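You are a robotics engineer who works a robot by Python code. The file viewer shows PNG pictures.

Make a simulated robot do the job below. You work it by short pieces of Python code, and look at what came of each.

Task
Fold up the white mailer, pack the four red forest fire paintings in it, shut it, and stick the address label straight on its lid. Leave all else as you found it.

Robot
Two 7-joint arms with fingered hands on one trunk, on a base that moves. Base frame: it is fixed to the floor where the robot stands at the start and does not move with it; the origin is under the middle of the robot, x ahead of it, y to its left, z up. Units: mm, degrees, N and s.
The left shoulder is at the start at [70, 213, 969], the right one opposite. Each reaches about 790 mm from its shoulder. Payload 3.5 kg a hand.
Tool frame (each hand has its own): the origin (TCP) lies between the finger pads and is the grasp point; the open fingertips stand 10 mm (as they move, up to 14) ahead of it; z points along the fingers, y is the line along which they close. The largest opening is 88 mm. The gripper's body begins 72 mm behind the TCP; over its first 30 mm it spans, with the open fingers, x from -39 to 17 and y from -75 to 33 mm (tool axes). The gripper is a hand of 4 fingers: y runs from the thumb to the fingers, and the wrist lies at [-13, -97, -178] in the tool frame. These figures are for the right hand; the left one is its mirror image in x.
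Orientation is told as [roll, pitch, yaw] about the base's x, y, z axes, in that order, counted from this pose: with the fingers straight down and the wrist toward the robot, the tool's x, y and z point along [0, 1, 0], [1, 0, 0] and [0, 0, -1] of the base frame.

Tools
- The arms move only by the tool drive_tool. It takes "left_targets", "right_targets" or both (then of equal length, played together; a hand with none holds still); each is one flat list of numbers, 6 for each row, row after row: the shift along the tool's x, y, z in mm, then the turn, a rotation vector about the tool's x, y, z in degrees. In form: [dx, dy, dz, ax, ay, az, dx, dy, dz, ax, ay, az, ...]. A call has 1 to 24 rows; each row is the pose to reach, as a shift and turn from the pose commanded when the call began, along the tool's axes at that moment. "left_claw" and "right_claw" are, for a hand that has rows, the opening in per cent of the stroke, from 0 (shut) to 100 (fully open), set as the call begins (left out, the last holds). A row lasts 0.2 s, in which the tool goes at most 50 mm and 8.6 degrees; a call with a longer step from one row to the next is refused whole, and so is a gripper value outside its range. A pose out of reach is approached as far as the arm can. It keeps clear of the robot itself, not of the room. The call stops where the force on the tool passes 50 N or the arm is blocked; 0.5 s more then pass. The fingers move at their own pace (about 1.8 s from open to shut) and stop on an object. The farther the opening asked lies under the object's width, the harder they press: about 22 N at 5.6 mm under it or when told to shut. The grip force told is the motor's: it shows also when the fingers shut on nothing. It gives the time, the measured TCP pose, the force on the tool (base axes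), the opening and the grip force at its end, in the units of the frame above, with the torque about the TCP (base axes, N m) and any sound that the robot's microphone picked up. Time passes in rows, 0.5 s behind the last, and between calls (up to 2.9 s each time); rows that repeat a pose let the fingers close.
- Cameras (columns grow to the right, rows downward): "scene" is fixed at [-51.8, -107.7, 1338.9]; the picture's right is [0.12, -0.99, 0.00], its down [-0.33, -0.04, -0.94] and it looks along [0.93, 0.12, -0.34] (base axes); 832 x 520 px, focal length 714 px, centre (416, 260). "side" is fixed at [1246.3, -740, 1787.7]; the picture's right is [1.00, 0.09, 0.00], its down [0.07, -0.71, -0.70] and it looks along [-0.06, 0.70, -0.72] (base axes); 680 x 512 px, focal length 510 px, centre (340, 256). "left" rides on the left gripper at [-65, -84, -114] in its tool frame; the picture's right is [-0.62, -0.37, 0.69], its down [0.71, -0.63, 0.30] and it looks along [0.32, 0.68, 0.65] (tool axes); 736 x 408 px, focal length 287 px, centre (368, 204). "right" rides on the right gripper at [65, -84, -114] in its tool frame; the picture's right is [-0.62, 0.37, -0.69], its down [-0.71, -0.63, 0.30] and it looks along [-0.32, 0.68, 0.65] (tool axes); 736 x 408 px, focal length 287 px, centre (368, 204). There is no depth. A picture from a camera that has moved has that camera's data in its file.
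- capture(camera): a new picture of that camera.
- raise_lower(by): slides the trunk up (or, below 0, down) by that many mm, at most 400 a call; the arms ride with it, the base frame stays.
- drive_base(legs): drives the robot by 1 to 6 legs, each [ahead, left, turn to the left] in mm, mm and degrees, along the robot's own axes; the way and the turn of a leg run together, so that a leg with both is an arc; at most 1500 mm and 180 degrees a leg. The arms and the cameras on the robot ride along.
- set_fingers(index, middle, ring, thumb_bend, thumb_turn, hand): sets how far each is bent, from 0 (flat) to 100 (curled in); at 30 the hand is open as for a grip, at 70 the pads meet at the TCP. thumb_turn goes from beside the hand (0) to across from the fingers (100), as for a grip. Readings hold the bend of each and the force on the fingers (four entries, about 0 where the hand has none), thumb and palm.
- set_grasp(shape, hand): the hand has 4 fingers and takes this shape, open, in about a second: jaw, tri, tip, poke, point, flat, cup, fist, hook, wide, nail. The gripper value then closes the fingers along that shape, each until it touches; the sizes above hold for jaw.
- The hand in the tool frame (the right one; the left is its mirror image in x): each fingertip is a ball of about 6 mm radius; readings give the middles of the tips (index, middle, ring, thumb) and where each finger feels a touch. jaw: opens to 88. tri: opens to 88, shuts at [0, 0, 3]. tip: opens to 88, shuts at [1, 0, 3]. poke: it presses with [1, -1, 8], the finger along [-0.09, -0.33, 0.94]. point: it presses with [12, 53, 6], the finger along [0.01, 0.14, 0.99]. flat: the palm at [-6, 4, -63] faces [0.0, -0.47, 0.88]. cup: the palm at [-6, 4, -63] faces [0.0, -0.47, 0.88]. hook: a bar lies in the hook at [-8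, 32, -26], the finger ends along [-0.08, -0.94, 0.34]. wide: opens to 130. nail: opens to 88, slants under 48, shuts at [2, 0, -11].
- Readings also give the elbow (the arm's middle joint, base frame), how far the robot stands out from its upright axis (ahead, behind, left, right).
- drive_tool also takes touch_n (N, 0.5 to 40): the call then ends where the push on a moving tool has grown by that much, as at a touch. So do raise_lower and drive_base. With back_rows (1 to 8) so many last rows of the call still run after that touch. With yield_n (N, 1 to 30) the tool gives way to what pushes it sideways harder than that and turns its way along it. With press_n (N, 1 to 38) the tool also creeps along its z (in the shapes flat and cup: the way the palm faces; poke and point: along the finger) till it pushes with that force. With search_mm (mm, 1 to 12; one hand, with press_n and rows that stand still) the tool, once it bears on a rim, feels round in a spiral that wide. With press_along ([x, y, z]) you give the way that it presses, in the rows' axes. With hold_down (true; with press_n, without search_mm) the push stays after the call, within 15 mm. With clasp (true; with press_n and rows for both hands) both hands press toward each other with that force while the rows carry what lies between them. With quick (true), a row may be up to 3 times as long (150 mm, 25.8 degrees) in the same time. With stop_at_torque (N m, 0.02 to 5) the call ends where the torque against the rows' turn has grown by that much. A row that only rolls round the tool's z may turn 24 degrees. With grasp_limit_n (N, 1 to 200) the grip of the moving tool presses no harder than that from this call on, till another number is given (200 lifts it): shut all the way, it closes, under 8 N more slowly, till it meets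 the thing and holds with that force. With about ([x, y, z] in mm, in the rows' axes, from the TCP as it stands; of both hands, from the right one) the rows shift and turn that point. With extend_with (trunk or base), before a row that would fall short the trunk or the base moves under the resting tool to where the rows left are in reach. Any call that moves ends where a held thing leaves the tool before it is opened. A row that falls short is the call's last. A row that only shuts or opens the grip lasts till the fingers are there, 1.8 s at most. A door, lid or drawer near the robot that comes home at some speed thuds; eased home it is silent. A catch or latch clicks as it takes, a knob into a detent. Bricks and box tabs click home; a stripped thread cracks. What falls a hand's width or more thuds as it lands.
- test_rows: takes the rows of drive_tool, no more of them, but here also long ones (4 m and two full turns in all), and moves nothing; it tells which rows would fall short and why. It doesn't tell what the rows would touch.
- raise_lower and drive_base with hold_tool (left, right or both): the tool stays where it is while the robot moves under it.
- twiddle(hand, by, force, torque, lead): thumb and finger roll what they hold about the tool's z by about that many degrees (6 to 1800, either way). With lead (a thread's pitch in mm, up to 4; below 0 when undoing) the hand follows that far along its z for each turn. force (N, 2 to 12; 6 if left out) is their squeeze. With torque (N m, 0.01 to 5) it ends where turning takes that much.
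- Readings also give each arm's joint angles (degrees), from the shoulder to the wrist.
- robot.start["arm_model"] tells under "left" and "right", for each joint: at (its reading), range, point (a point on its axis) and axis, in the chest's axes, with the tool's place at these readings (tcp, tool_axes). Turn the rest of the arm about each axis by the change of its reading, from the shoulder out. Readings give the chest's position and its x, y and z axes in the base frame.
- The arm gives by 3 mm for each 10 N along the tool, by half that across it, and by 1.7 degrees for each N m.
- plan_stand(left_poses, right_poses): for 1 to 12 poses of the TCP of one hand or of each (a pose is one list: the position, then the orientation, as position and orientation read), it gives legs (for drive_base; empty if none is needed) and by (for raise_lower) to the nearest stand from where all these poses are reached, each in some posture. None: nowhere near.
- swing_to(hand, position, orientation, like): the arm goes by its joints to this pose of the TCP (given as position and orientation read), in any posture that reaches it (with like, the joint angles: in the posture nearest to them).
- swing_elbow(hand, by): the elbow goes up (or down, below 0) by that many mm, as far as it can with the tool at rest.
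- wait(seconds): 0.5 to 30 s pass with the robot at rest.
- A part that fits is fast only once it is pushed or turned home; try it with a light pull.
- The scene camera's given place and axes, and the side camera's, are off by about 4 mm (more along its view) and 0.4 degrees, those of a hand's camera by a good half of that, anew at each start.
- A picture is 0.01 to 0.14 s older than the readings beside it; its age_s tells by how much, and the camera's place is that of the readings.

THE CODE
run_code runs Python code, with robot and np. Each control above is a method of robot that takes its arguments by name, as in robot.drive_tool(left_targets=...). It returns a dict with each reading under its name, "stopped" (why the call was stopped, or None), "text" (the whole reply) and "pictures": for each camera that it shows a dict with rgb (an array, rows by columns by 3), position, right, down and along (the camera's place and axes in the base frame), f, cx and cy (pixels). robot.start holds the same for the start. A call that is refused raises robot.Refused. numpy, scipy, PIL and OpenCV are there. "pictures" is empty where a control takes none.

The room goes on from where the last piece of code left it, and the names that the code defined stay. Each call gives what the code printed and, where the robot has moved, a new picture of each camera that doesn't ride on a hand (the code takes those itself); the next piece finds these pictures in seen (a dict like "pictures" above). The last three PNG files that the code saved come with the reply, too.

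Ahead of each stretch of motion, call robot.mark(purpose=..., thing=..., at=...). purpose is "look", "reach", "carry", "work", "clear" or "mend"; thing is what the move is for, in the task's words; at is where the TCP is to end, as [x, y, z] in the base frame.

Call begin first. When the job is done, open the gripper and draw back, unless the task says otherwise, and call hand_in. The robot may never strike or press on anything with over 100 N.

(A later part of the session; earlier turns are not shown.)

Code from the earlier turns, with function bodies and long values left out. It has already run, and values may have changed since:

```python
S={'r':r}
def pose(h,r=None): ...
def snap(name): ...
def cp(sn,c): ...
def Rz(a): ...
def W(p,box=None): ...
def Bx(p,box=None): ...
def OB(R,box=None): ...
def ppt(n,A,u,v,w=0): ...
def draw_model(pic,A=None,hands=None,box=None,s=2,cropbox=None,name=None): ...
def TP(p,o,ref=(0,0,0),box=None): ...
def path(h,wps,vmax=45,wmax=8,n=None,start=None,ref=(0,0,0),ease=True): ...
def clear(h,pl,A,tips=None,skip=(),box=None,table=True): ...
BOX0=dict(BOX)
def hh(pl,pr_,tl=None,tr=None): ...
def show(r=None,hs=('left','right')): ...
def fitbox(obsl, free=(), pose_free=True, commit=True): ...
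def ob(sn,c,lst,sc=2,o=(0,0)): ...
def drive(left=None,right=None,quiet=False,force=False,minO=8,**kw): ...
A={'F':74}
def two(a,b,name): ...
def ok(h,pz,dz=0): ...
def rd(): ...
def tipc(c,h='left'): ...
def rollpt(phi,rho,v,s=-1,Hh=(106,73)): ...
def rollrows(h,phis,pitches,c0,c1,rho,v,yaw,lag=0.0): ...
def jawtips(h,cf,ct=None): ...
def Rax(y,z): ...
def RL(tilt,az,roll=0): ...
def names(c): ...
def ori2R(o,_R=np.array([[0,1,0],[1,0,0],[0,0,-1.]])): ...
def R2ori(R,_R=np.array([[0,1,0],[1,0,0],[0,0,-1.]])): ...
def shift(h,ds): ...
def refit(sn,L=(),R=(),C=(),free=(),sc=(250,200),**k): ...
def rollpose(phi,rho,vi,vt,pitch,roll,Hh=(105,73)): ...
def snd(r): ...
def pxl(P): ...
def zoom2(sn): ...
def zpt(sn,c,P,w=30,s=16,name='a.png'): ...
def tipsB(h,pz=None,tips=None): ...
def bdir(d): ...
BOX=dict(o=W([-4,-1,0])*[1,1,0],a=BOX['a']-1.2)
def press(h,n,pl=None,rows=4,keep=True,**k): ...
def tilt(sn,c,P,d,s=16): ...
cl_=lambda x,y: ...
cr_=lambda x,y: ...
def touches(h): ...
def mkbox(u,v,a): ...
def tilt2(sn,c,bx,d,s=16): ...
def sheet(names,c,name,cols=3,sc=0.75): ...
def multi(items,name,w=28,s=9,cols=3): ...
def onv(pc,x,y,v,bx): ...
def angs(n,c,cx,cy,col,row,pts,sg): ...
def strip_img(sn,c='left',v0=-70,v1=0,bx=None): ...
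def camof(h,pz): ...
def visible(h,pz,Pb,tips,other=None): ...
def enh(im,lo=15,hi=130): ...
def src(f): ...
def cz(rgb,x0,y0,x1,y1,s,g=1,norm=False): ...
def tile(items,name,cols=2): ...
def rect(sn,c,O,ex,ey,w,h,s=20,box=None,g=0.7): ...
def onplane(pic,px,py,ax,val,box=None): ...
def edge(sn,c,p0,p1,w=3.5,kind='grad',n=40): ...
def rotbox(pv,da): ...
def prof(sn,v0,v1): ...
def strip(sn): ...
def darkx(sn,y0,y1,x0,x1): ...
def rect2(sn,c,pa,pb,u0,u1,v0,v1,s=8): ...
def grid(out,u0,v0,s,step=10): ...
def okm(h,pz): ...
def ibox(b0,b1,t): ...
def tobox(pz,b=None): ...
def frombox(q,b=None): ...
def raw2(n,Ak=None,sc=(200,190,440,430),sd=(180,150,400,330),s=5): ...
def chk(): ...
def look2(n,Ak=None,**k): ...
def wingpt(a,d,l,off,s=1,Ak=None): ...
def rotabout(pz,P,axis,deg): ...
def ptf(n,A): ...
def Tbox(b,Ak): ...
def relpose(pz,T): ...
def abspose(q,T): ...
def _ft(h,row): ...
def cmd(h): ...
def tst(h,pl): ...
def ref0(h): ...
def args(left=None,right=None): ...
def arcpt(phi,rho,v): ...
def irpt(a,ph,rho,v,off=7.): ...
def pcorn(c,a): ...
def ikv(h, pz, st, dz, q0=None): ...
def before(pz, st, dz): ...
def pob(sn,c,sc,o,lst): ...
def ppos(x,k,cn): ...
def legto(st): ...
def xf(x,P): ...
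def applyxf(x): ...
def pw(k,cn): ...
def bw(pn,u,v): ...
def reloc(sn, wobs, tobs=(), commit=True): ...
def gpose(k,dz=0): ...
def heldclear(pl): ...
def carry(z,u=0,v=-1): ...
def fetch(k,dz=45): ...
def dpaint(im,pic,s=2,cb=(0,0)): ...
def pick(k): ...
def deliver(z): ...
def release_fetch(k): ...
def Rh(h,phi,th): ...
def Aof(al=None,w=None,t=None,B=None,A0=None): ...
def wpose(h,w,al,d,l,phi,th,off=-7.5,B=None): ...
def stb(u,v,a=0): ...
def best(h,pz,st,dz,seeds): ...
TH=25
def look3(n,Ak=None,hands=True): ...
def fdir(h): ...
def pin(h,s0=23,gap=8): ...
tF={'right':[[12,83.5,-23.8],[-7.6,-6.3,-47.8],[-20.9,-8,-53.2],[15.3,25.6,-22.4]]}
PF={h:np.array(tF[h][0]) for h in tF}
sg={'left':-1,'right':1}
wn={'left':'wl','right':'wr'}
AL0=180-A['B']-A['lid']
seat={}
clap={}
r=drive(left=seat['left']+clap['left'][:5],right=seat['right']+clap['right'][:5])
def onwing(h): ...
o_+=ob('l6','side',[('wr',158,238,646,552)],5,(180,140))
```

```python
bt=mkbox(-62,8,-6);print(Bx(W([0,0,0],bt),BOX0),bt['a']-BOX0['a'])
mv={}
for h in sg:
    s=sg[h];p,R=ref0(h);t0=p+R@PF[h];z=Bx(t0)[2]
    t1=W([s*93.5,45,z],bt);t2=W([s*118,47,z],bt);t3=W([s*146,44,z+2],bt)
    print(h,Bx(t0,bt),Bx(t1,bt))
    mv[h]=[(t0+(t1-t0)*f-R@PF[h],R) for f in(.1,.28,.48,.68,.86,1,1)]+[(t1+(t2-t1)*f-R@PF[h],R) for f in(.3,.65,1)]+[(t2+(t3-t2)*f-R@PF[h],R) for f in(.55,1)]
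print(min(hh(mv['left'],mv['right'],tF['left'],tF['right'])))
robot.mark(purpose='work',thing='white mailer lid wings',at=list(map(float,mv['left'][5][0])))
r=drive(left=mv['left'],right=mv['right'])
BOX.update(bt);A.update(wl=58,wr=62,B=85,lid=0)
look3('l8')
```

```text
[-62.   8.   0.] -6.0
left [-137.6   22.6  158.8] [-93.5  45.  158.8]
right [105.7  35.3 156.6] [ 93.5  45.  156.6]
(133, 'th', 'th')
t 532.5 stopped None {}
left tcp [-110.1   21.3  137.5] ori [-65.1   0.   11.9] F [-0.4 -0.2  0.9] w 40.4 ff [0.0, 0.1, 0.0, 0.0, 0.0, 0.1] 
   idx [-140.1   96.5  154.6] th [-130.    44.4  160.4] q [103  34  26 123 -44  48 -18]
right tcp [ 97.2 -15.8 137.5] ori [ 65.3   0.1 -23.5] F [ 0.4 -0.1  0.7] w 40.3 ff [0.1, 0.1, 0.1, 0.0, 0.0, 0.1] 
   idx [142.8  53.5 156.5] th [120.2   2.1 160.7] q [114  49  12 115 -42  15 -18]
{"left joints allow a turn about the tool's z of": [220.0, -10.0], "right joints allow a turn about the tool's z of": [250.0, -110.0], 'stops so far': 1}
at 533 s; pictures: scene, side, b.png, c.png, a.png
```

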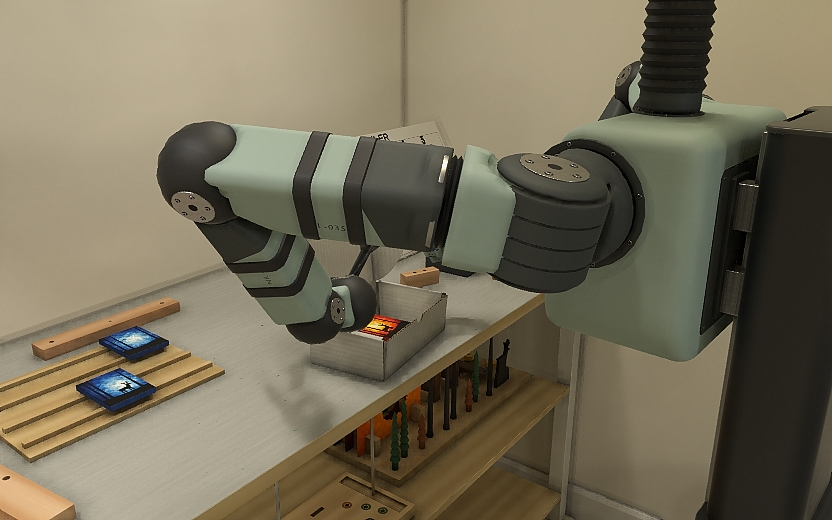

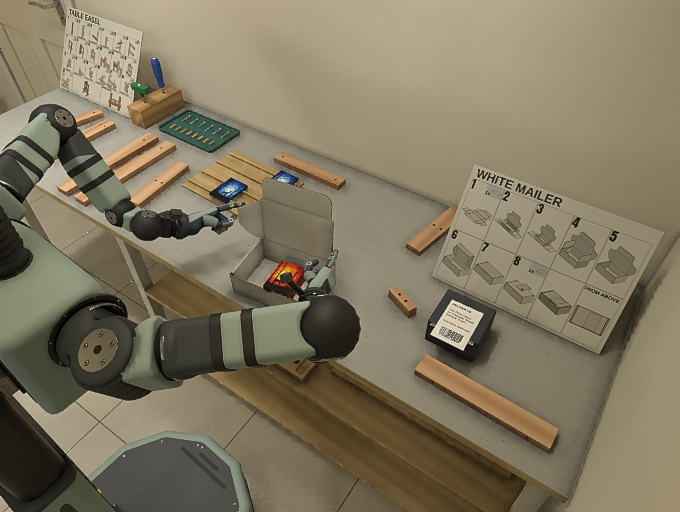

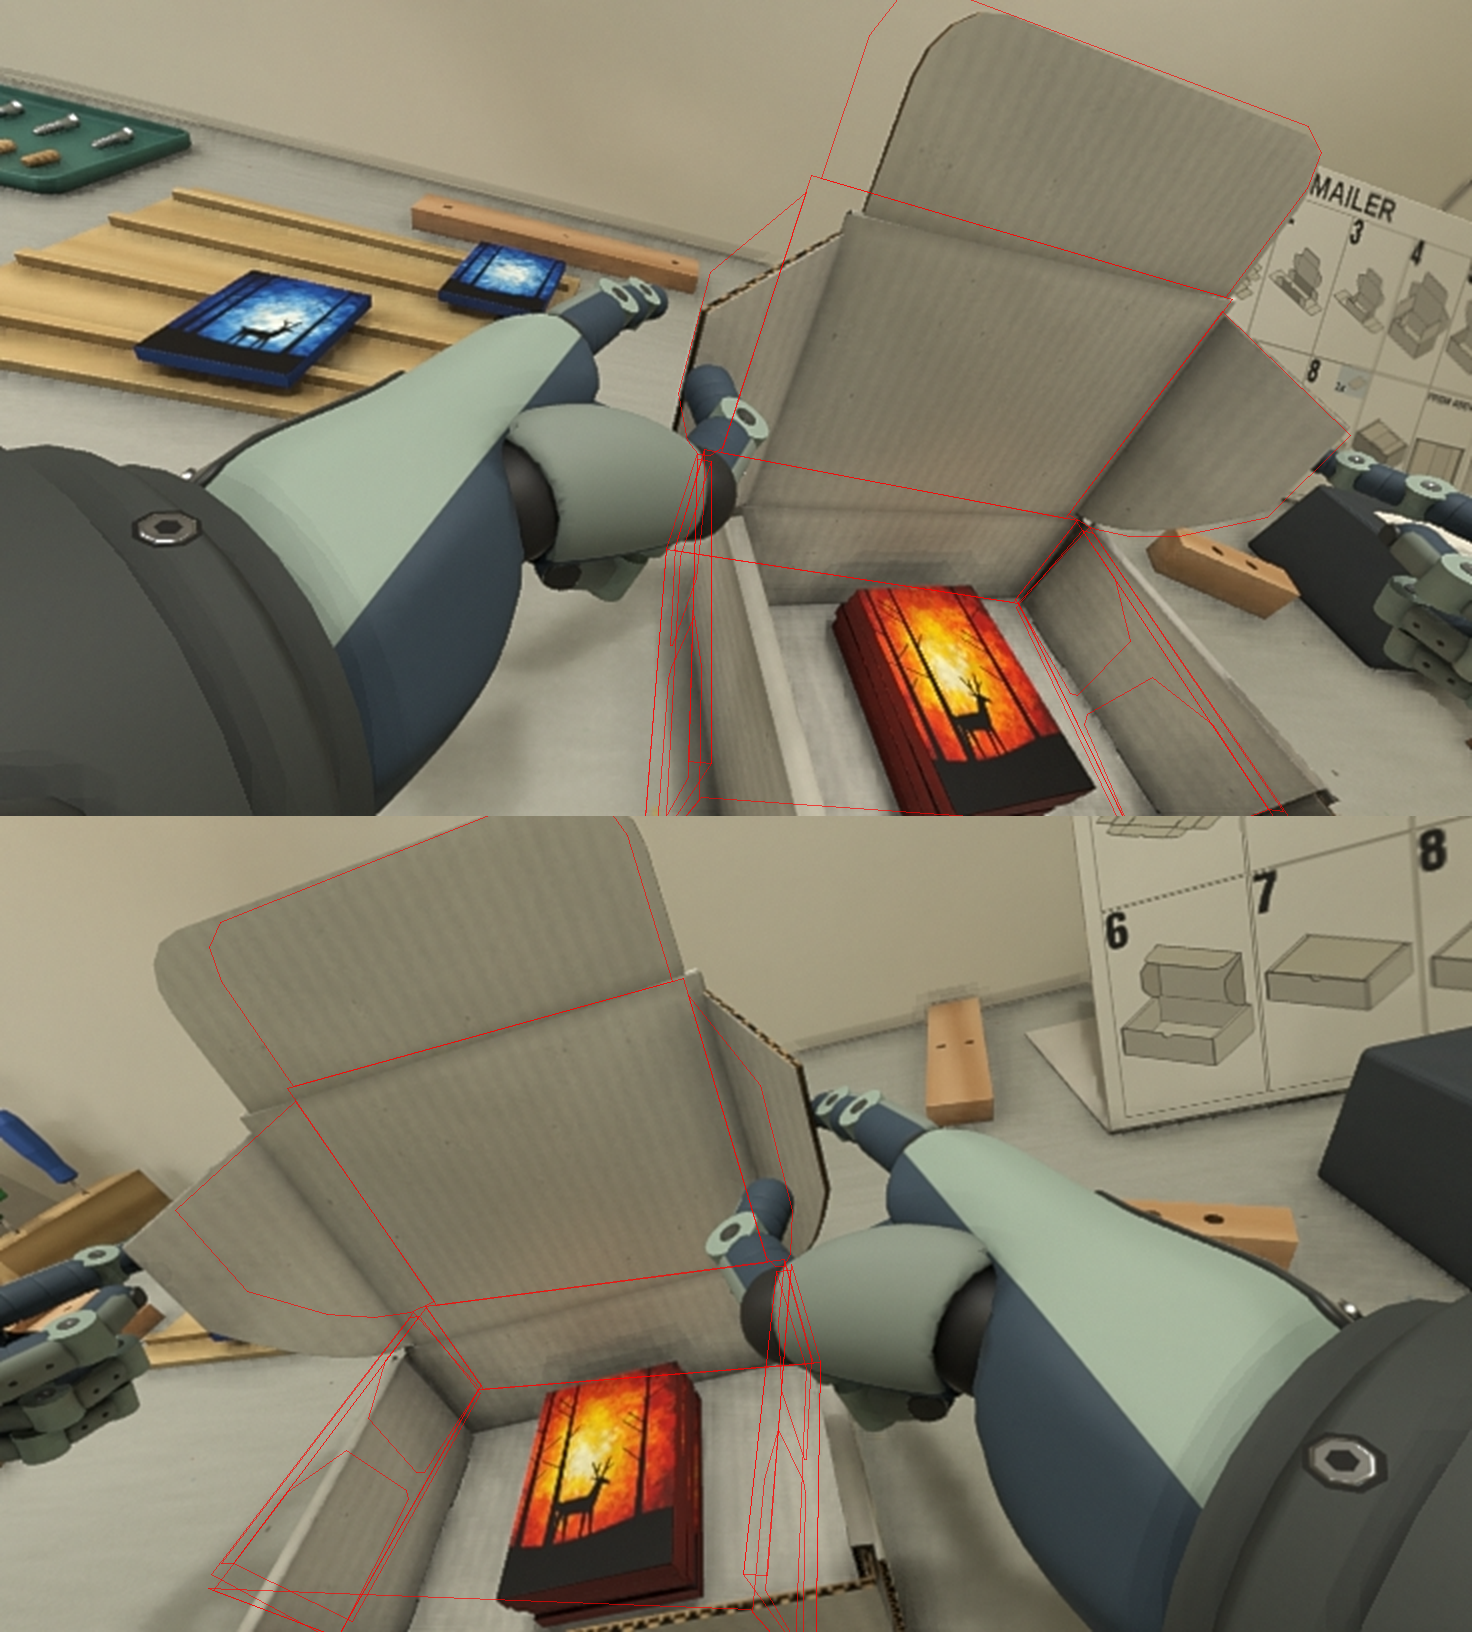

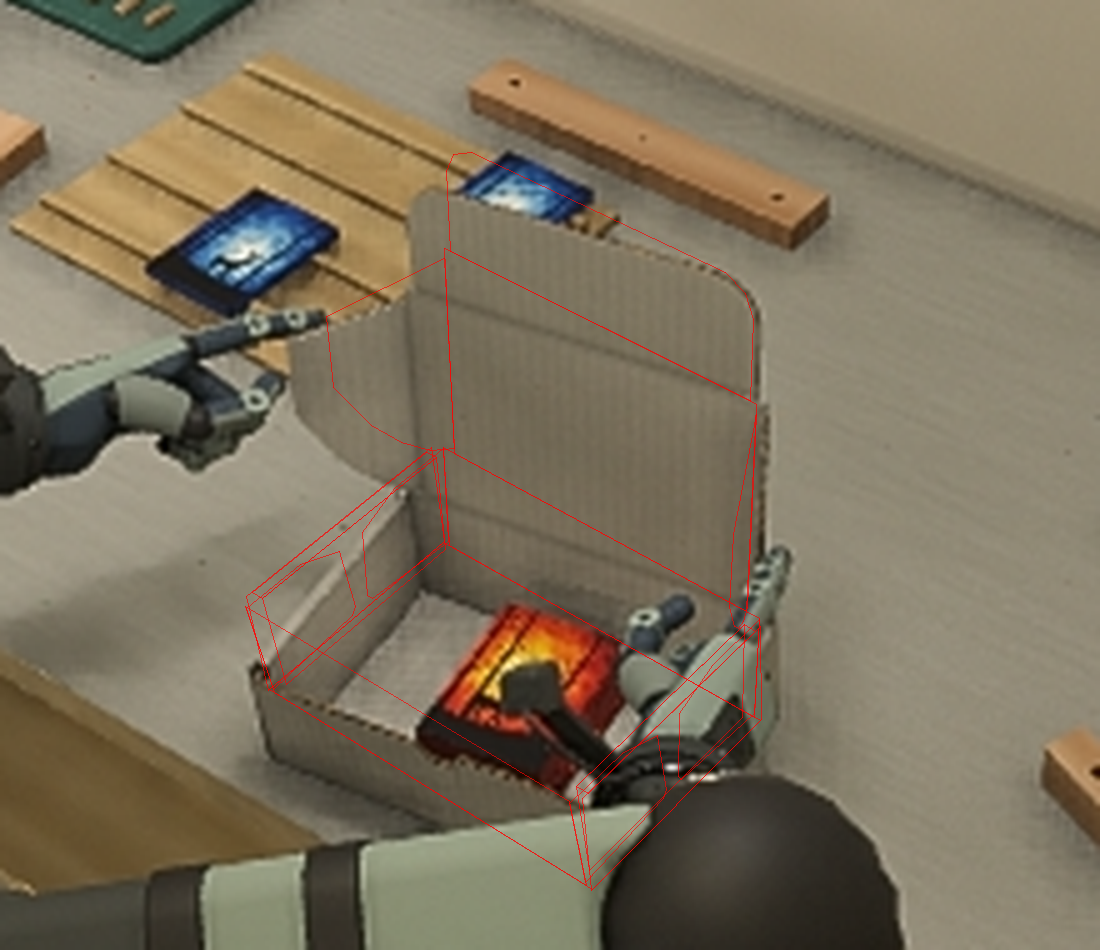

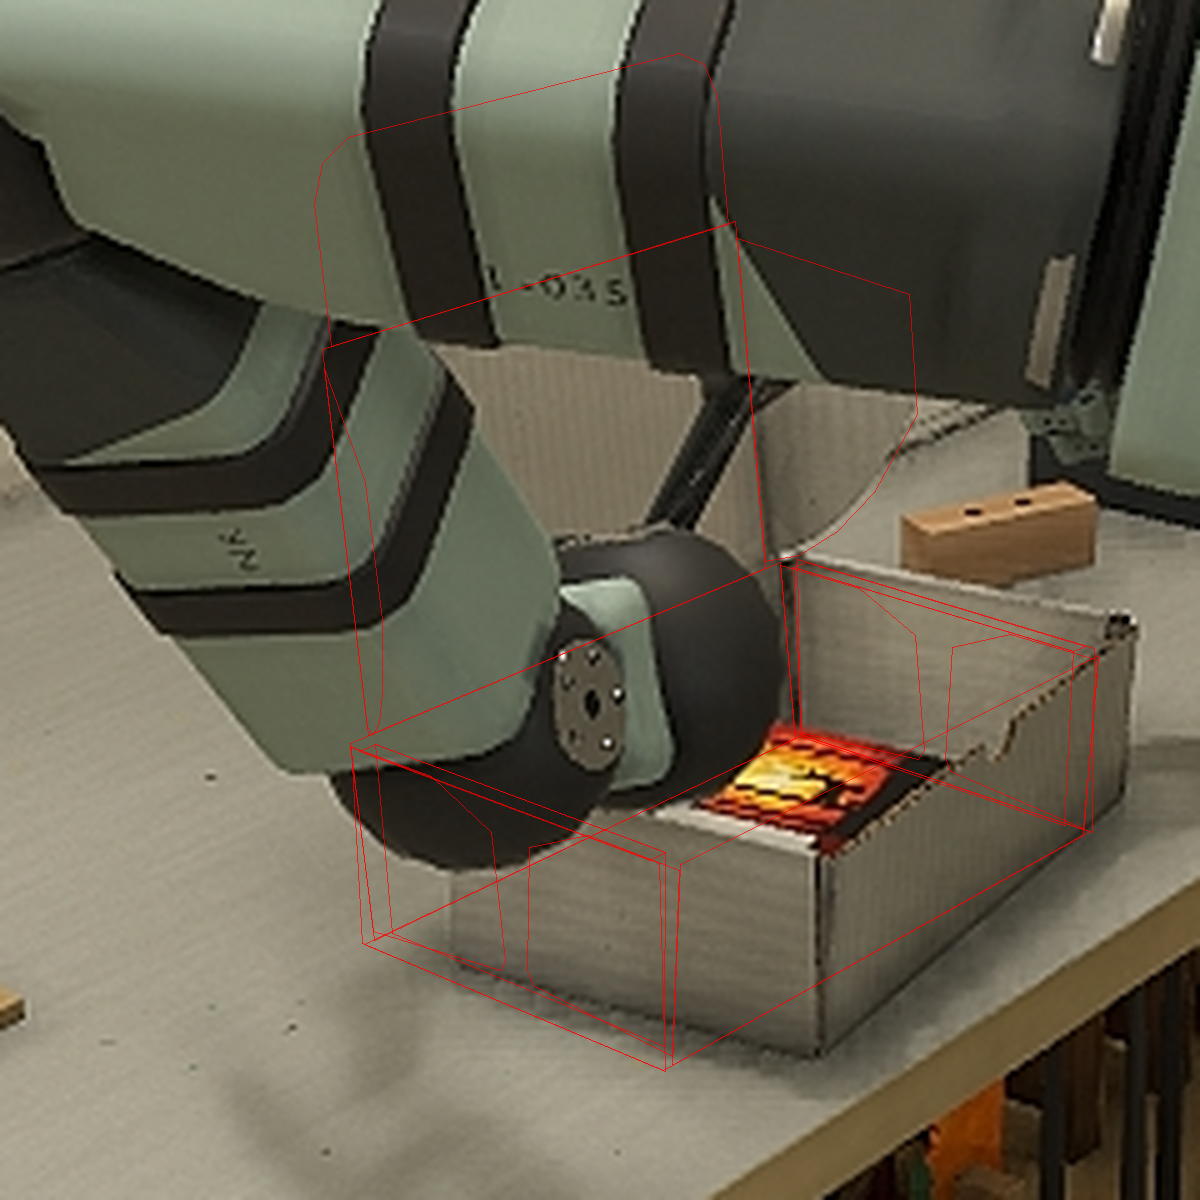

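```python
o_=ob('l8','left',[('lid',-97,266,849,211),('lid',97,266,1237,299),('wl',-158,238,704,310),('wr',158,238,1345,437),('wr',158,194,1272,511),('base',101,66,1024,597)])
o_+=ob('l8','right',[('lid',97,266,701,153),('lid',-97,266,241,301),('wr',158,238,802,252),('wr',158,194,828,372),('wl',-158,238,122,428),('base',-101,66,472,616)])
o_+=ob('l8','scene',[('base',-110,-68,818,1055),('base',-110,68,456,966),('base',110,-68,1124,793)],5,(220,170))
o_+=ob('l8','side',[('base',-110,-68,270,757),('wl',-158,238,287,338),('wl',-158,194,297,415)],5,(180,140))
fitbox(o_,free=('B','lid','wl','wr'))
print([Bx(W([u,-68,0]),BOX0).round() for u in(-110,110)],Bx(np.array(S['r']['chest position'])))
show();print(S['r']['left_fingertips'][0],S['r']['right_fingertips'][0])
look3('l9')
```

```text
box in BOX0 [-41.6  -6.4   0. ] 4.48 {'B': np.float64(83.8), 'lid': np.float64(1.8), 'wl': np.float64(34.4), 'wr': np.float64(64.4)} res [ 0.2 -0.5 -0.2 -0.2 -0.9  1.1  4.  -4.4  0.2 -1.5 -3.5 -0.1 -1.8  1.7  1.5  0.8 -0.7 -0.1  0.6  1.3  1.1  3.1  3.4  0.9 -0.1  0.1  0.  -1.4  0.7
 -0.1  0.7 -0.1  0.9  0.9  0.7 -0.3]
[array([-146.,  -83.,    0.]), array([ 73., -66.,   0.])] [-180.8 -495.5  369. ]
t 532.5 stopped None {}
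left tcp [-125.3    8.9  137.5] ori [-65.1   0.   10. ] F [-0.4 -0.2  0.9] w 40.4 ff [0.0, 0.1, 0.0, 0.0, 0.0, 0.1] 
   idx [-152.8   85.1  154.6] th [-144.4   32.6  160.4] q [103  34  26 123 -44  48 -18]
right tcp [ 80.6 -35.1 137.5] ori [ 65.3   0.1 -25.4] F [ 0.4 -0.1  0.7] w 40.3 ff [0.1, 0.1, 0.1, 0.0, 0.0, 0.1] 
   idx [128.6  32.7 156.5] th [104.2 -17.9 160.7] q [114  49  12 115 -42  15 -18]
{"left joints allow a turn about the tool's z of": [220.0, -10.0], "right joints allow a turn about the tool's z of": [250.0, -110.0], 'stops so far': 1}
[-9.7, 79.8, -19.8] [11.5, 81.8, -20.9]
at 533 s; pictures: b.png, c.png, a.png
```

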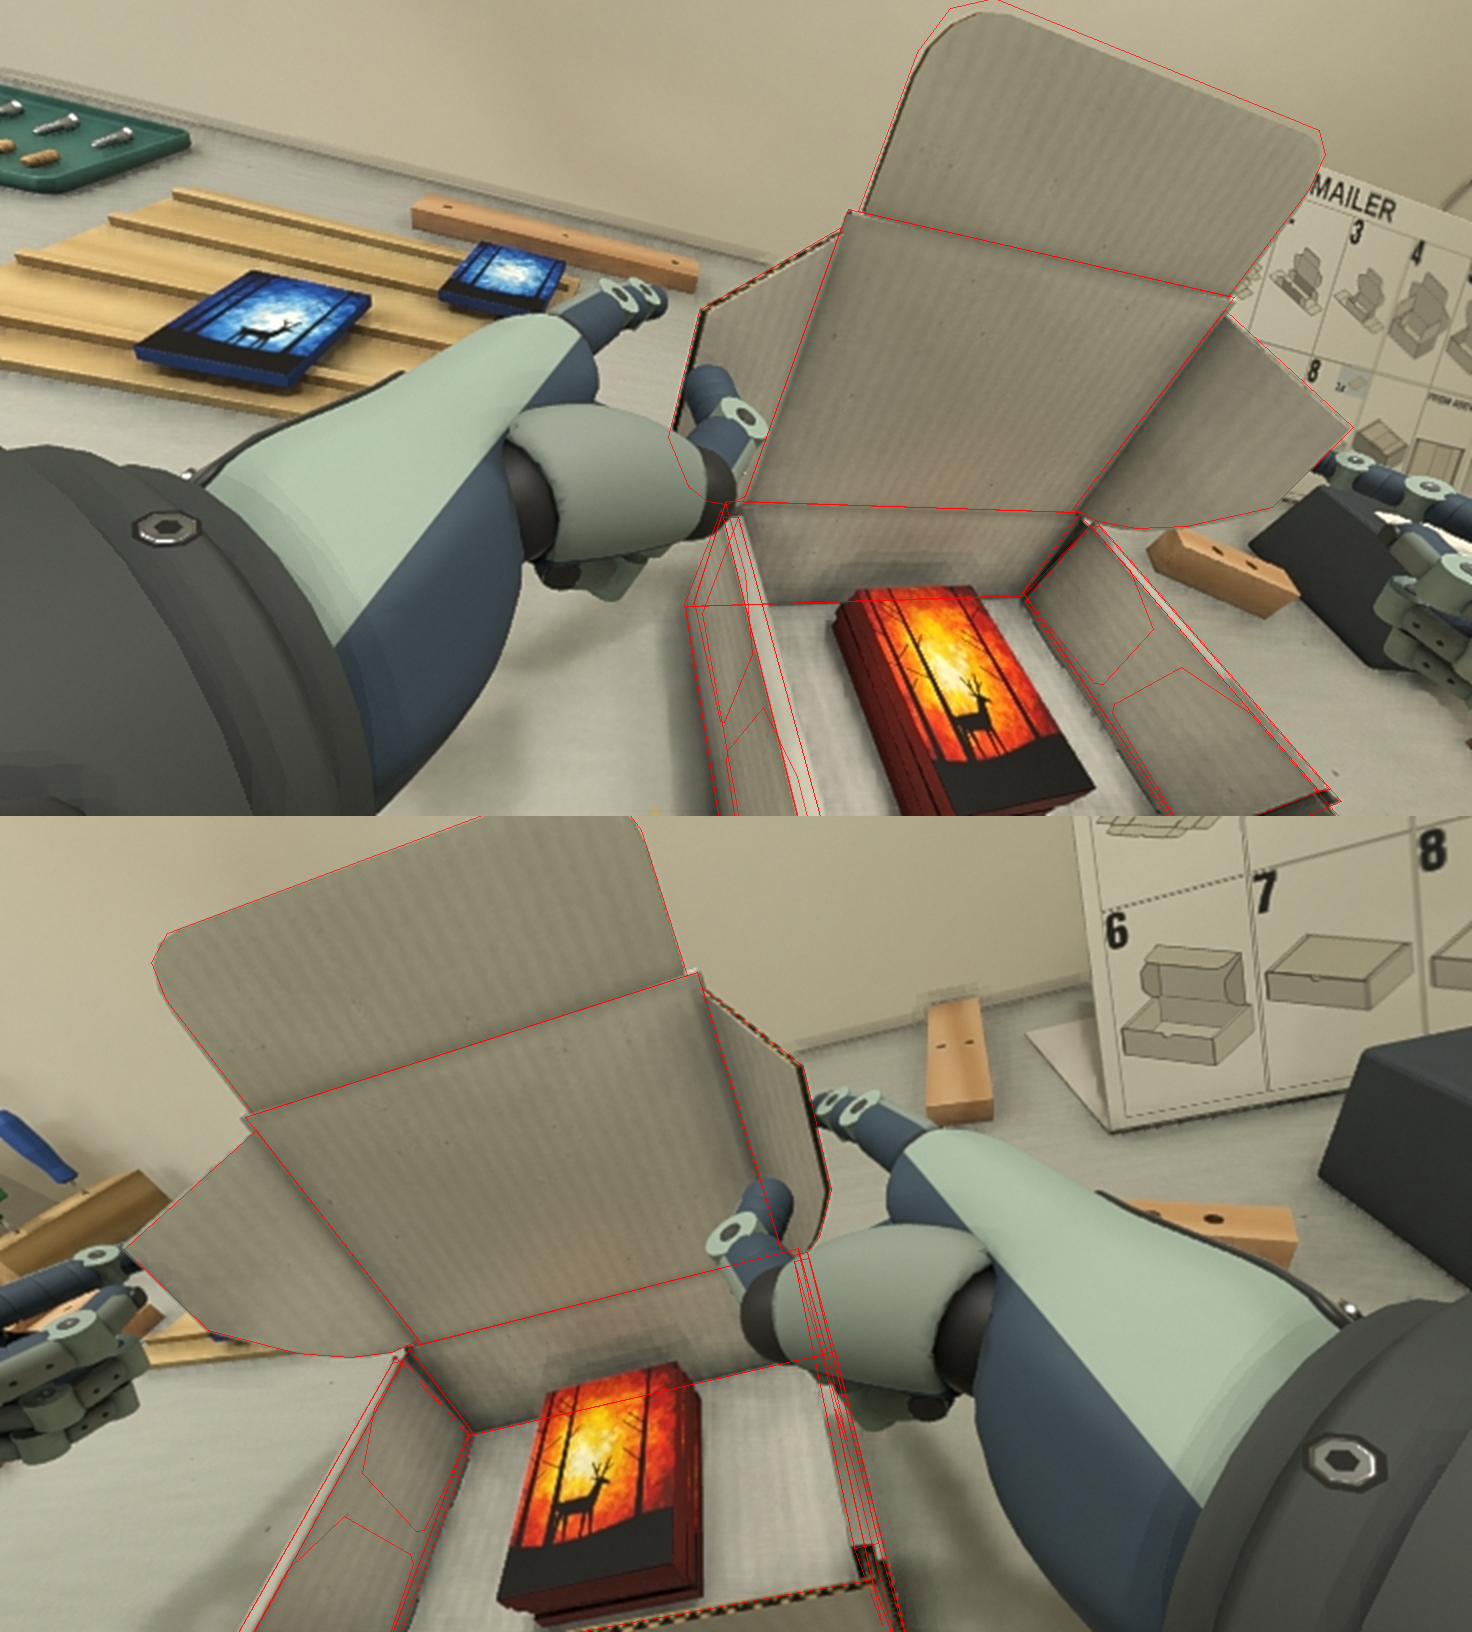

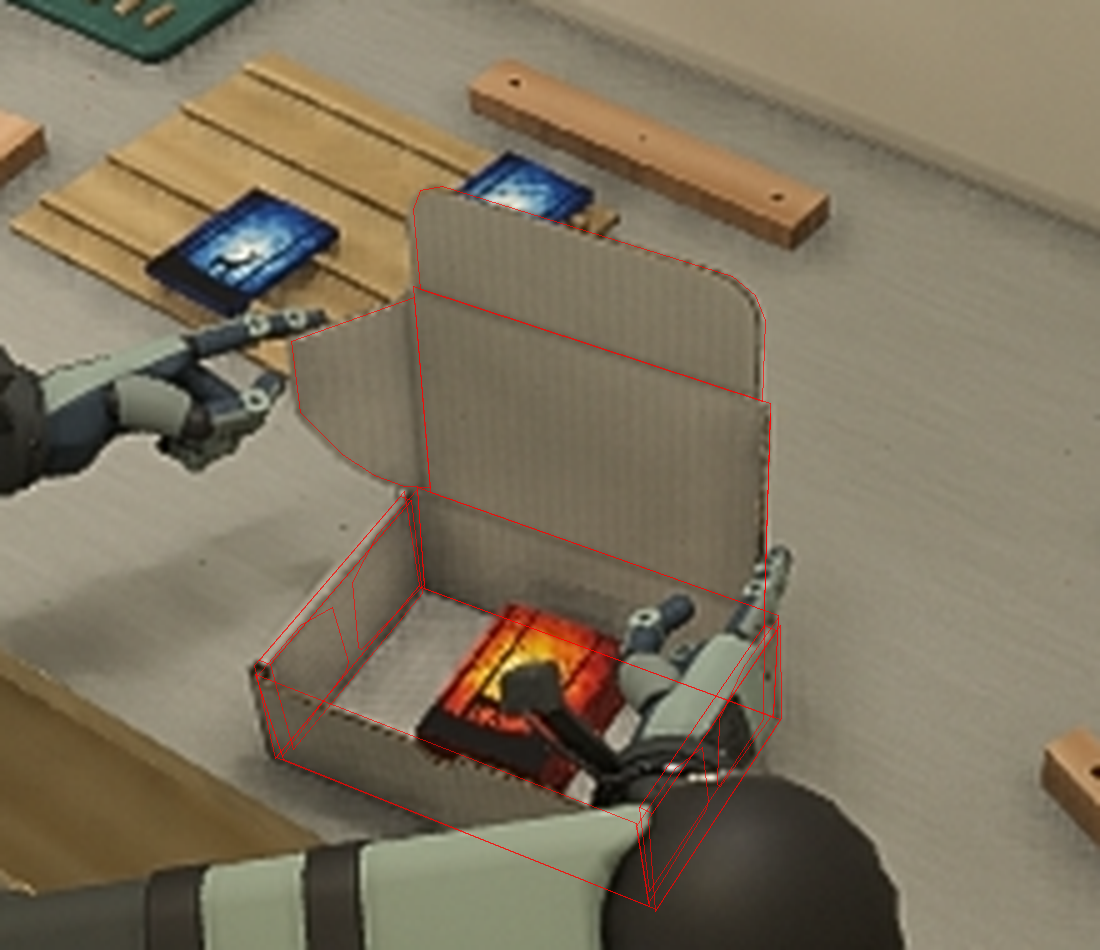

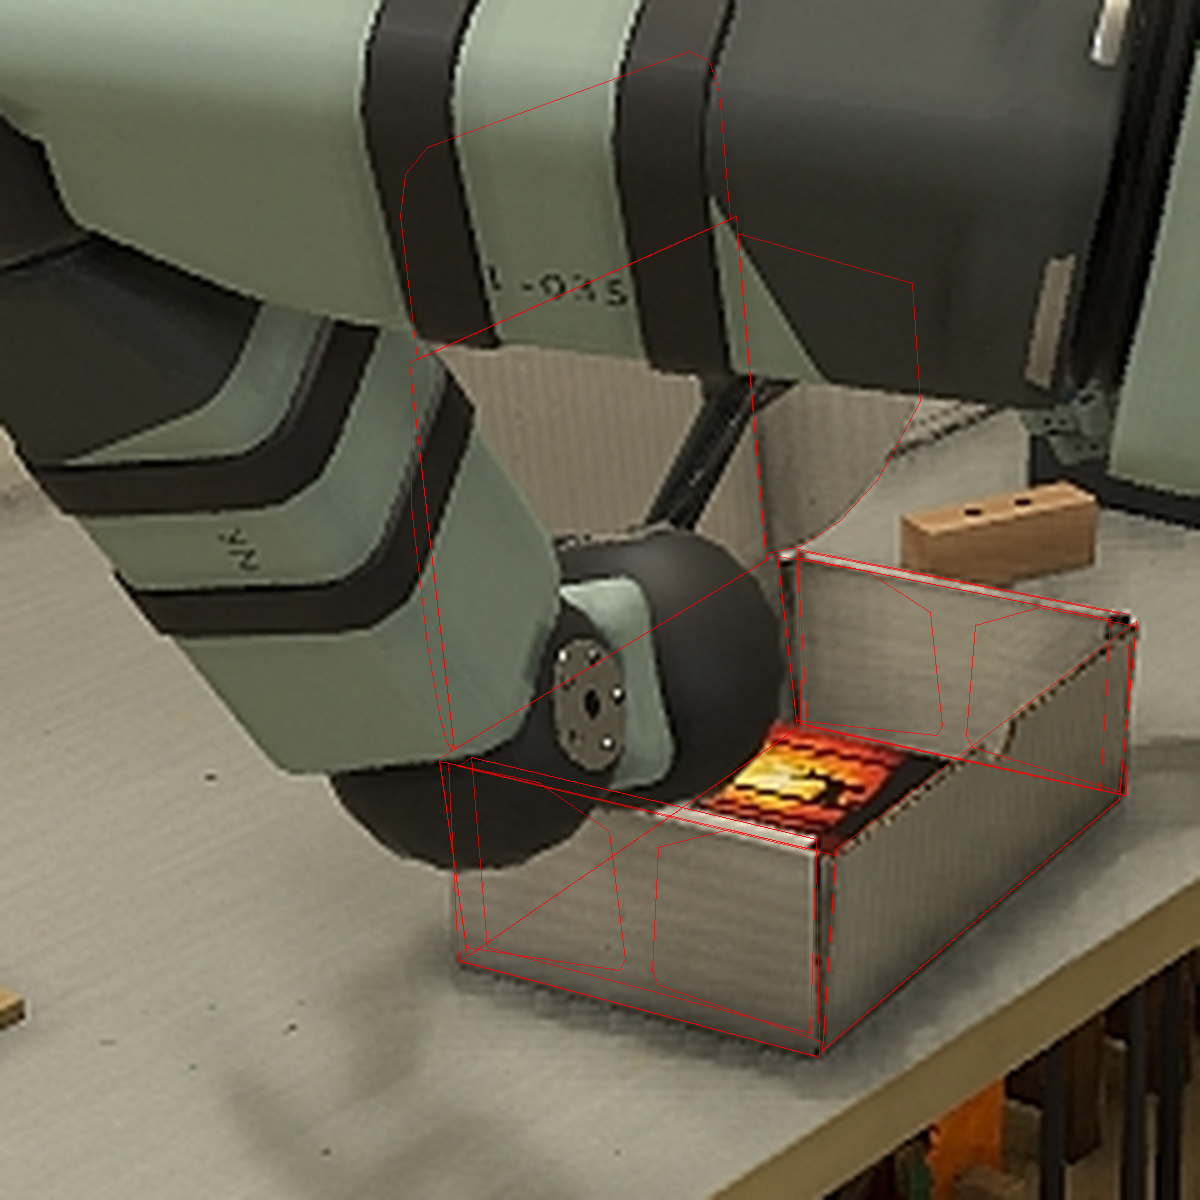

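```python
PF={h:np.array([sg[h]*11,82.5,-22.5]) for h in sg}
for h in sg: tF[h][0]=PF[h].tolist()
AL0=180-A['B']-A['lid'];LP=93
PINL=np.array([-11,71.8,-24.])
h='left';E=ppt('wl',A,-158,136+LP,0);RL=Rh(h,30,TH)
p,R=pose(h)
aL=path(h,[TP(E+[-14,6,0],Rh(h,22,TH),ref=PINL),TP(E+[-6,0,0],RL,ref=PINL)],ref=PINL,n=4)
sL=[];AsL=[]
for w in np.linspace(A['wl'],70,5):
    Ak=Aof(AL0,w);sL.append(TP(ppt('wl',Ak,-158,136+LP,0),RL,ref=PINL));AsL.append(Ak)
tp=Bx(sL[-1][0]+RL@PF[h]);Rw,tw=ptf('wl',AsL[-1]);q=Rw.T@(tp-tw-[0,0,1]);print('L tip on wing',q);dL=abs(q[0])-97;lL=q[1]-136
for f in(.25,.5,.75,1):
    w=70+38*f;Ak=Aof(AL0,w);sL.append(TP(wingpt(w,dL-6.5*f,136+lL,-7.2,-1,Ak),Rh(h,30-24*f,TH+5*f),ref=PF[h]));AsL.append(Ak)
h='right'
aR=path(h,[TP(wingpt(A['wr'],40,136+lL,-17,1,A),Rh(h,20,TH),ref=PF[h]),TP(wingpt(A['wr'],33,136+lL,-12,1,A),Rh(h,16,TH),ref=PF[h])],ref=PF[h],n=4)
sR=[];AsR=[]
for w,ph in zip((A['wr'],74,84,92,97,99,100,100,100),np.linspace(16,6,9)):
    f=(w-A['wr'])/36;Ak=Aof(AL0,w);sR.append(TP(wingpt(w,33-4.5*f,136+lL,-7.2,1,Ak),Rh(h,ph,TH+5*(16-ph)/10),ref=PF[h]));AsR.append(Ak)
for h,a_,s_,As in(('left',aL,sL,AsL),('right',aR,sR,AsR)):
    print(h,[Bx(p+R@PF[h]).round().tolist() for p,R in a_+s_]);print(clear(h,a_,A,tips=tF[h]),clear(h,s_,As,tips=tF[h],skip=('idxT','idx')));print([ok(h,pz)[1:] for pz in a_+s_])
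    d_=dL-6.5 if h=='left' else 28.5
    for ph,th in((6,30),(-5,30),(-5,40)):
        lo=[TP(wingpt(104,d_,136+lL,-7.2,sg[h],Aof(al,104)),Rh(h,ph,th),ref=PF[h]) for al in(60,50,44,38)]
        print('  low',ph,th,clear(h,lo,[Aof(al,104) for al in(60,50,44,38)],tips=tF[h],skip=('idxT','idx')),[ok(h,pz)[1:] for pz in lo],Bx(lo[-1][0]+lo[-1][1]@PF[h]).round())
print(robot.test_rows(**args(aL+sL,aR+sR))['text'][:200])
```

```text
L tip on wing [-150.1  229.1   -7.3]
left [[-160.0, 79.0, 160.0], [-164.0, 66.0, 164.0], [-162.0, 59.0, 164.0], [-158.0, 57.0, 164.0], [-152.0, 57.0, 164.0], [-146.0, 50.0, 165.0], [-139.0, 43.0, 165.0], [-131.0, 38.0, 166.0], [-122.0, 34.0, 166.0], [-113.0, 32.0, 166.0], [-105.0, 32.0, 166.0], [-97.0, 33.0, 166.0], [-89.0, 35.0, 166.0]]
[(15, 'idx', 'wl'), (13, 'idx', 'wl'), (8, 'idx', 'wl'), (3, 'idx', 'wl')] [(39, 'thT', 'wl'), (39, 'thT', 'wl'), (39, 'thT', 'wl'), (39, 'thT', 'wl'), (39, 'thT', 'wl'), (38, 'thT', 'wl'), (37, 'thT', 'wl'), (37, 'thT', 'wl'), (38, 'thT', 'wl')]
[(0, 19), (0, 17), (0, 17), (0, 18), (0, 19), (0, 19), (0, 18), (0, 19), (0, 20), (0, 18), (0, 17), (0, 16), (0, 17)]
  low 6 30 [(23, 'ring', 'F'), (15, 'ring', 'F'), (14, 'mid', 'F'), (10, 'mid', 'F')] [(0, 15), (0, 16), (0, 17), (0, 19)] [-93. -28.  90.]
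  low -5 30 [(26, 'ring', 'ol'), (18, 'ring', 'F'), (14, 'mid', 'F'), (10, 'mid', 'F')] [(0, 15), (0, 16), (0, 17), (0, 18)] [-93. -28.  90.]
  low -5 40 [(32, 'ring', 'ol'), (23, 'ring', 'F'), (17, 'mid', 'F'), (12, 'mid', 'F')] [(0, 12), (0, 13), (0, 14), (0, 15)] [-93. -28.  90.]
right [[131.0, 41.0, 160.0], [130.0, 51.0, 164.0], [126.0, 56.0, 165.0], [122.0, 57.0, 164.0], [118.0, 55.0, 164.0], [113.0, 53.0, 165.0], [107.0, 52.0, 165.0], [103.0, 52.0, 165.0], [101.0, 52.0, 165.0], [100.0, 52.0, 165.0], [99.0, 52.0, 165.0], [99.0, 52.0, 165.0], [99.0, 52.0, 165.0]]
[(3, 'idx', 'wr'), (5, 'idx', 'wr'), (3, 'idx', 'wr'), (0, 'idx', 'wr')] [(26, 'mid', 'wr'), (23, 'thT', 'wr'), (19, 'thT', 'wr'), (18, 'thT', 'wr'), (18, 'thT', 'wr'), (18, 'thT', 'wr'), (18, 'thT', 'wr'), (19, 'thT', 'wr'), (19, 'thT', 'wr')]
[(0, 31), (0, 35), (0, 37), (0, 38), (0, 37), (0, 37), (0, 37), (0, 37), (0, 38), (0, 39), (0, 40), (0, 40), (0, 41)]
  low 6 30 [(22, 'thT', 'wr'), (19, 'ring', 'or'), (13, 'ring', 'F'), (10, 'ring', 'F')] [(0, 34), (0, 34), (0, 34), (0, 35)] [ 97. -17. 104.]
  low -5 30 [(27, 'thT', 'wr'), (23, 'ring', 'or'), (18, 'ring', 'or'), (14, 'mid', 'or')] [(0, 44), (0, 44), (0, 44), (0, 45)] [ 97. -17. 104.]
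  low -5 40 [(26, 'thT', 'wr'), (29, 'ring', 'or'), (24, 'ring', 'or'), (18, 'mid', 'or')] [(0, 39), (0, 39), (0, 39), (0, 39)] [ 97. -17. 104.]
every row is in reach
left fingertips at the last pose, as now bent (base frame): [[978.0, 135.0, 965.0], [921.0, 64.0, 963.0], [910.0, 64.0, 955.0], [961.0, 84.0, 971.0]]
right fingertips at the last
at 533 s; pictures: scene, side
```

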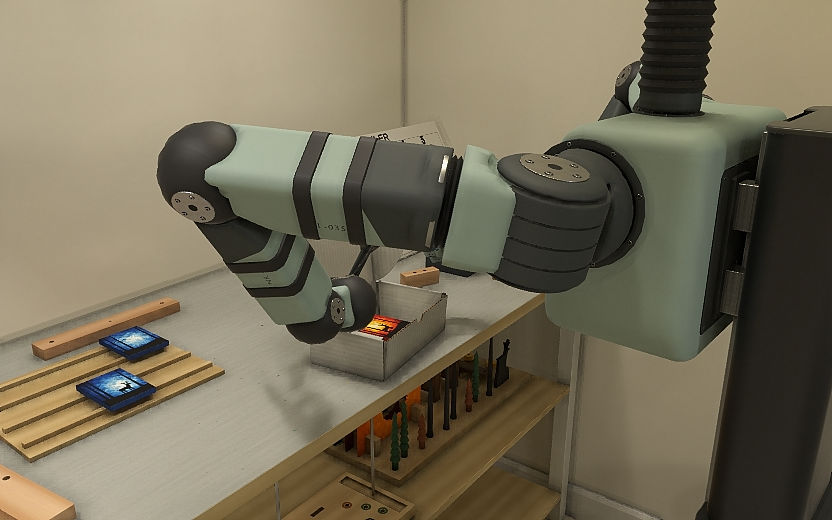

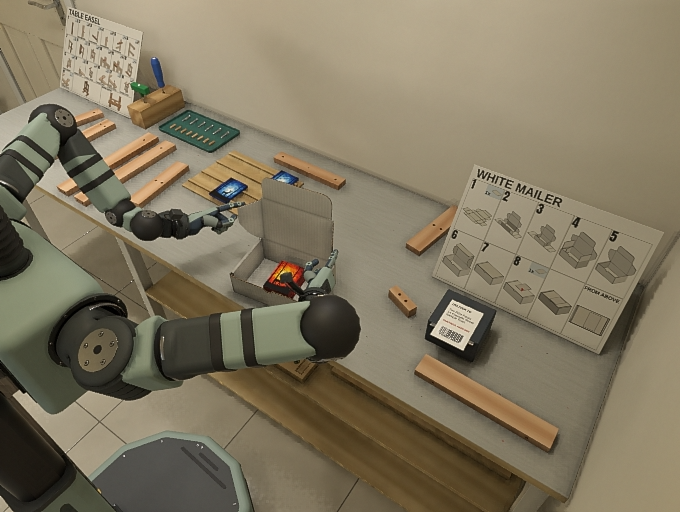

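```python
h='right'
aR=path(h,[TP(wingpt(A['wr'],42,136+lL,-16,1,A),Rh(h,15,TH),ref=PF[h]),TP(wingpt(A['wr'],33,136+lL,-13,1,A),Rh(h,6,TH),ref=PF[h])],ref=PF[h],n=4)
print(clear(h,aR,A,tips=tF[h]))
robot.mark(purpose='reach',thing='white mailer lid wings',at=list(map(float,aL[-1][0])))
r=drive(left=aL,right=aR);print(r['left_fingertips'][0],r['right_fingertips'][0])
snap('m0');two(draw_model(cp('m0','left'),A,s=6,cropbox=(250,90,450,230)),draw_model(cp('m0','right'),A,s=6,cropbox=(290,70,490,210)),'b.png')
for h in sg:
    p,R=pose(h);print(h,onwing(h),[((W(ppt(wn[h],A,sg[h]*158,l,0))-p)@R).round(1) for l in(225,232)])
```

```text
[(2, 'idx', 'wr'), (5, 'idx', 'wr'), (6, 'idx', 'wr'), (5, 'idx', 'wr')]
t 534.5 stopped None {}
left tcp [-102.5   -5.6  146.3] ori [-64.9  -0.4  30. ] F [-0.  -0.4 -0.3] w 40.3 ff [0.0, 0.0, 0.0, 0.0, 0.0, 0.0] 
   idx [-154.3   56.5  164. ] th [-128.4   10.   169.4] q [101   6  20 123 -82  88 -30]
right tcp [ 98.7 -24.1 144.1] ori [65.2  0.1 -6.1] F [ 0.3  1.4 -0.7] w 39.9 ff [0.0, 0.1, 0.0, 0.0, 0.0, 0.1] 
   idx [122.7  55.8 161.5] th [115.3  -0.  167.3] q [112  46  13  96 -44 -15 -10]
{"left joints allow a turn about the tool's z of": [20.0, 0.0], "right joints allow a turn about the tool's z of": [160.0, -50.0], 'stops so far': 1}
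[-9.7, 79.8, -19.8] [9.5, 81.9, -21.3]
left [ 61.4  92.8 -11.7] [array([ -7.5,  68. , -17.5]), array([-14. ,  68.5, -20.2])]
right [ 34.2  90.2 -12.2] [array([  8.8,  52.7, -25.1]), array([ 15.2,  53.2, -28. ])]
at 534 s; pictures: scene, side, b.png
```

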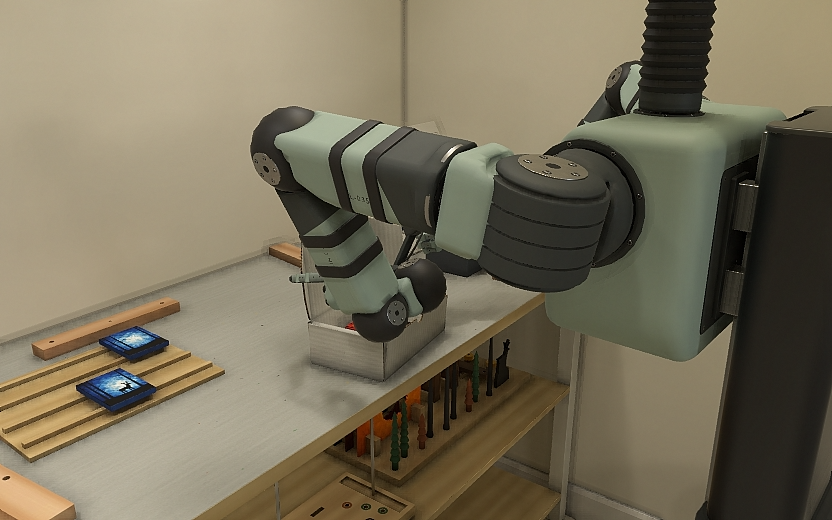

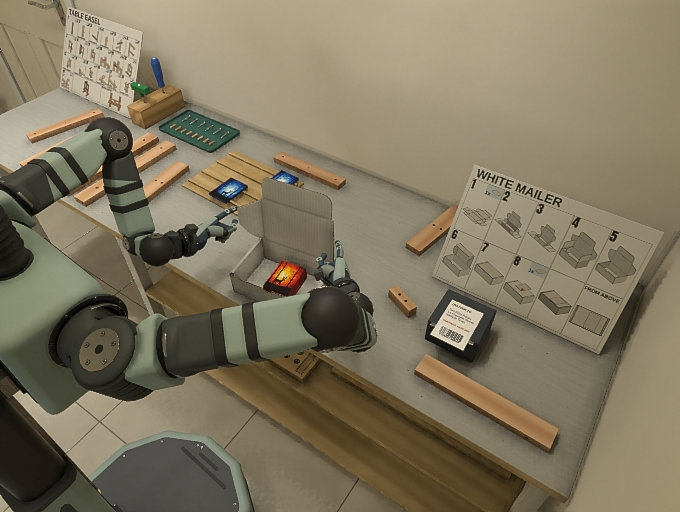

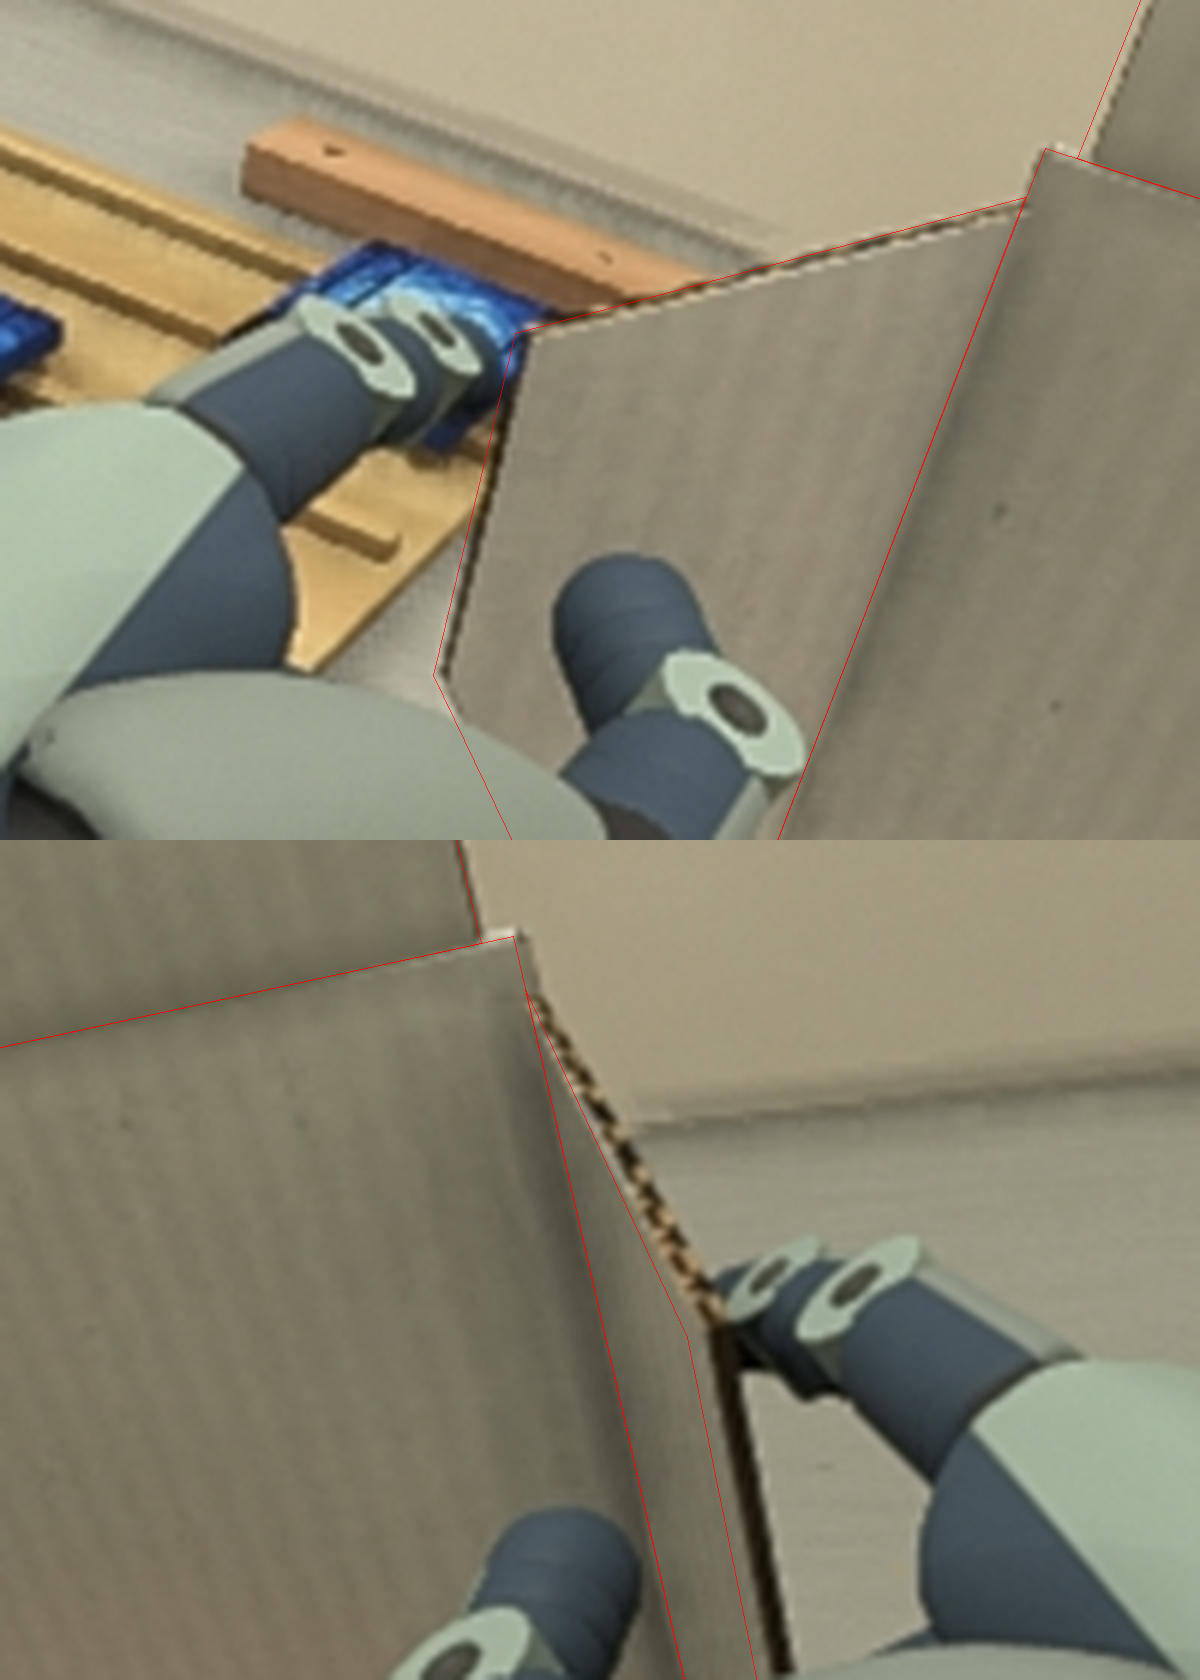

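```python
A['wr']=62
sR=[]
for w,ph in zip((64,74,84,92,97,99,100,100,100),np.linspace(6,0,9)):
    f=(w-62)/38;Ak=Aof(AL0,w);sR.append(TP(wingpt(w,33-4.5*f,136+lL-1,-7.2,1,Ak),Rh('right',ph,TH+5*(6-ph)/6),ref=PF['right']))
sL=[(p+Rz(BOX['a'])@np.array([0.5,1,-1]),R) for p,R in sL]
def lowrows(dd,ll,ww,al0,al1,n,ph,th,back=0):
    o={}
    for h in sg:
        o[h]=[]
        for f in np.linspace(0,1,n+1)[1:]:
            al=al0+(al1-al0)*f;o[h].append(TP(wingpt(ww[h],dd[h],136+ll[h],-7.2,sg[h],Aof(al,ww[h]))+[0,back*f,0],Rh(h,ph[h][0]+(ph[h][1]-ph[h][0])*f,th),ref=PF[h]))
    return o
lo=lowrows({'left':46.5,'right':28.5},{'left':92,'right':92},{'left':108,'right':100},AL0,38,8,{'left':(6,0),'right':(0,-4)},30)
print(robot.test_rows(**args(sL+lo['left'],sR+lo['right']))['text'][:600]);print(Bx(np.array(S['r']['left_elbow'])))
```

```text
every row is in reach
left fingertips at the last pose, as now bent (base frame): [[952.0, 78.0, 888.0], [889.0, 12.0, 886.0], [878.0, 14.0, 877.0], [931.0, 28.0, 894.0]]
right fingertips at the last pose, as now bent (base frame): [[1130.0, 16.0, 903.0], [1132.0, -75.0, 901.0], [1142.0, -82.0, 892.0], [1111.0, -35.0, 908.0]]
[-333.   -92.5  399.3]
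at 534 s; pictures: scene, side
```

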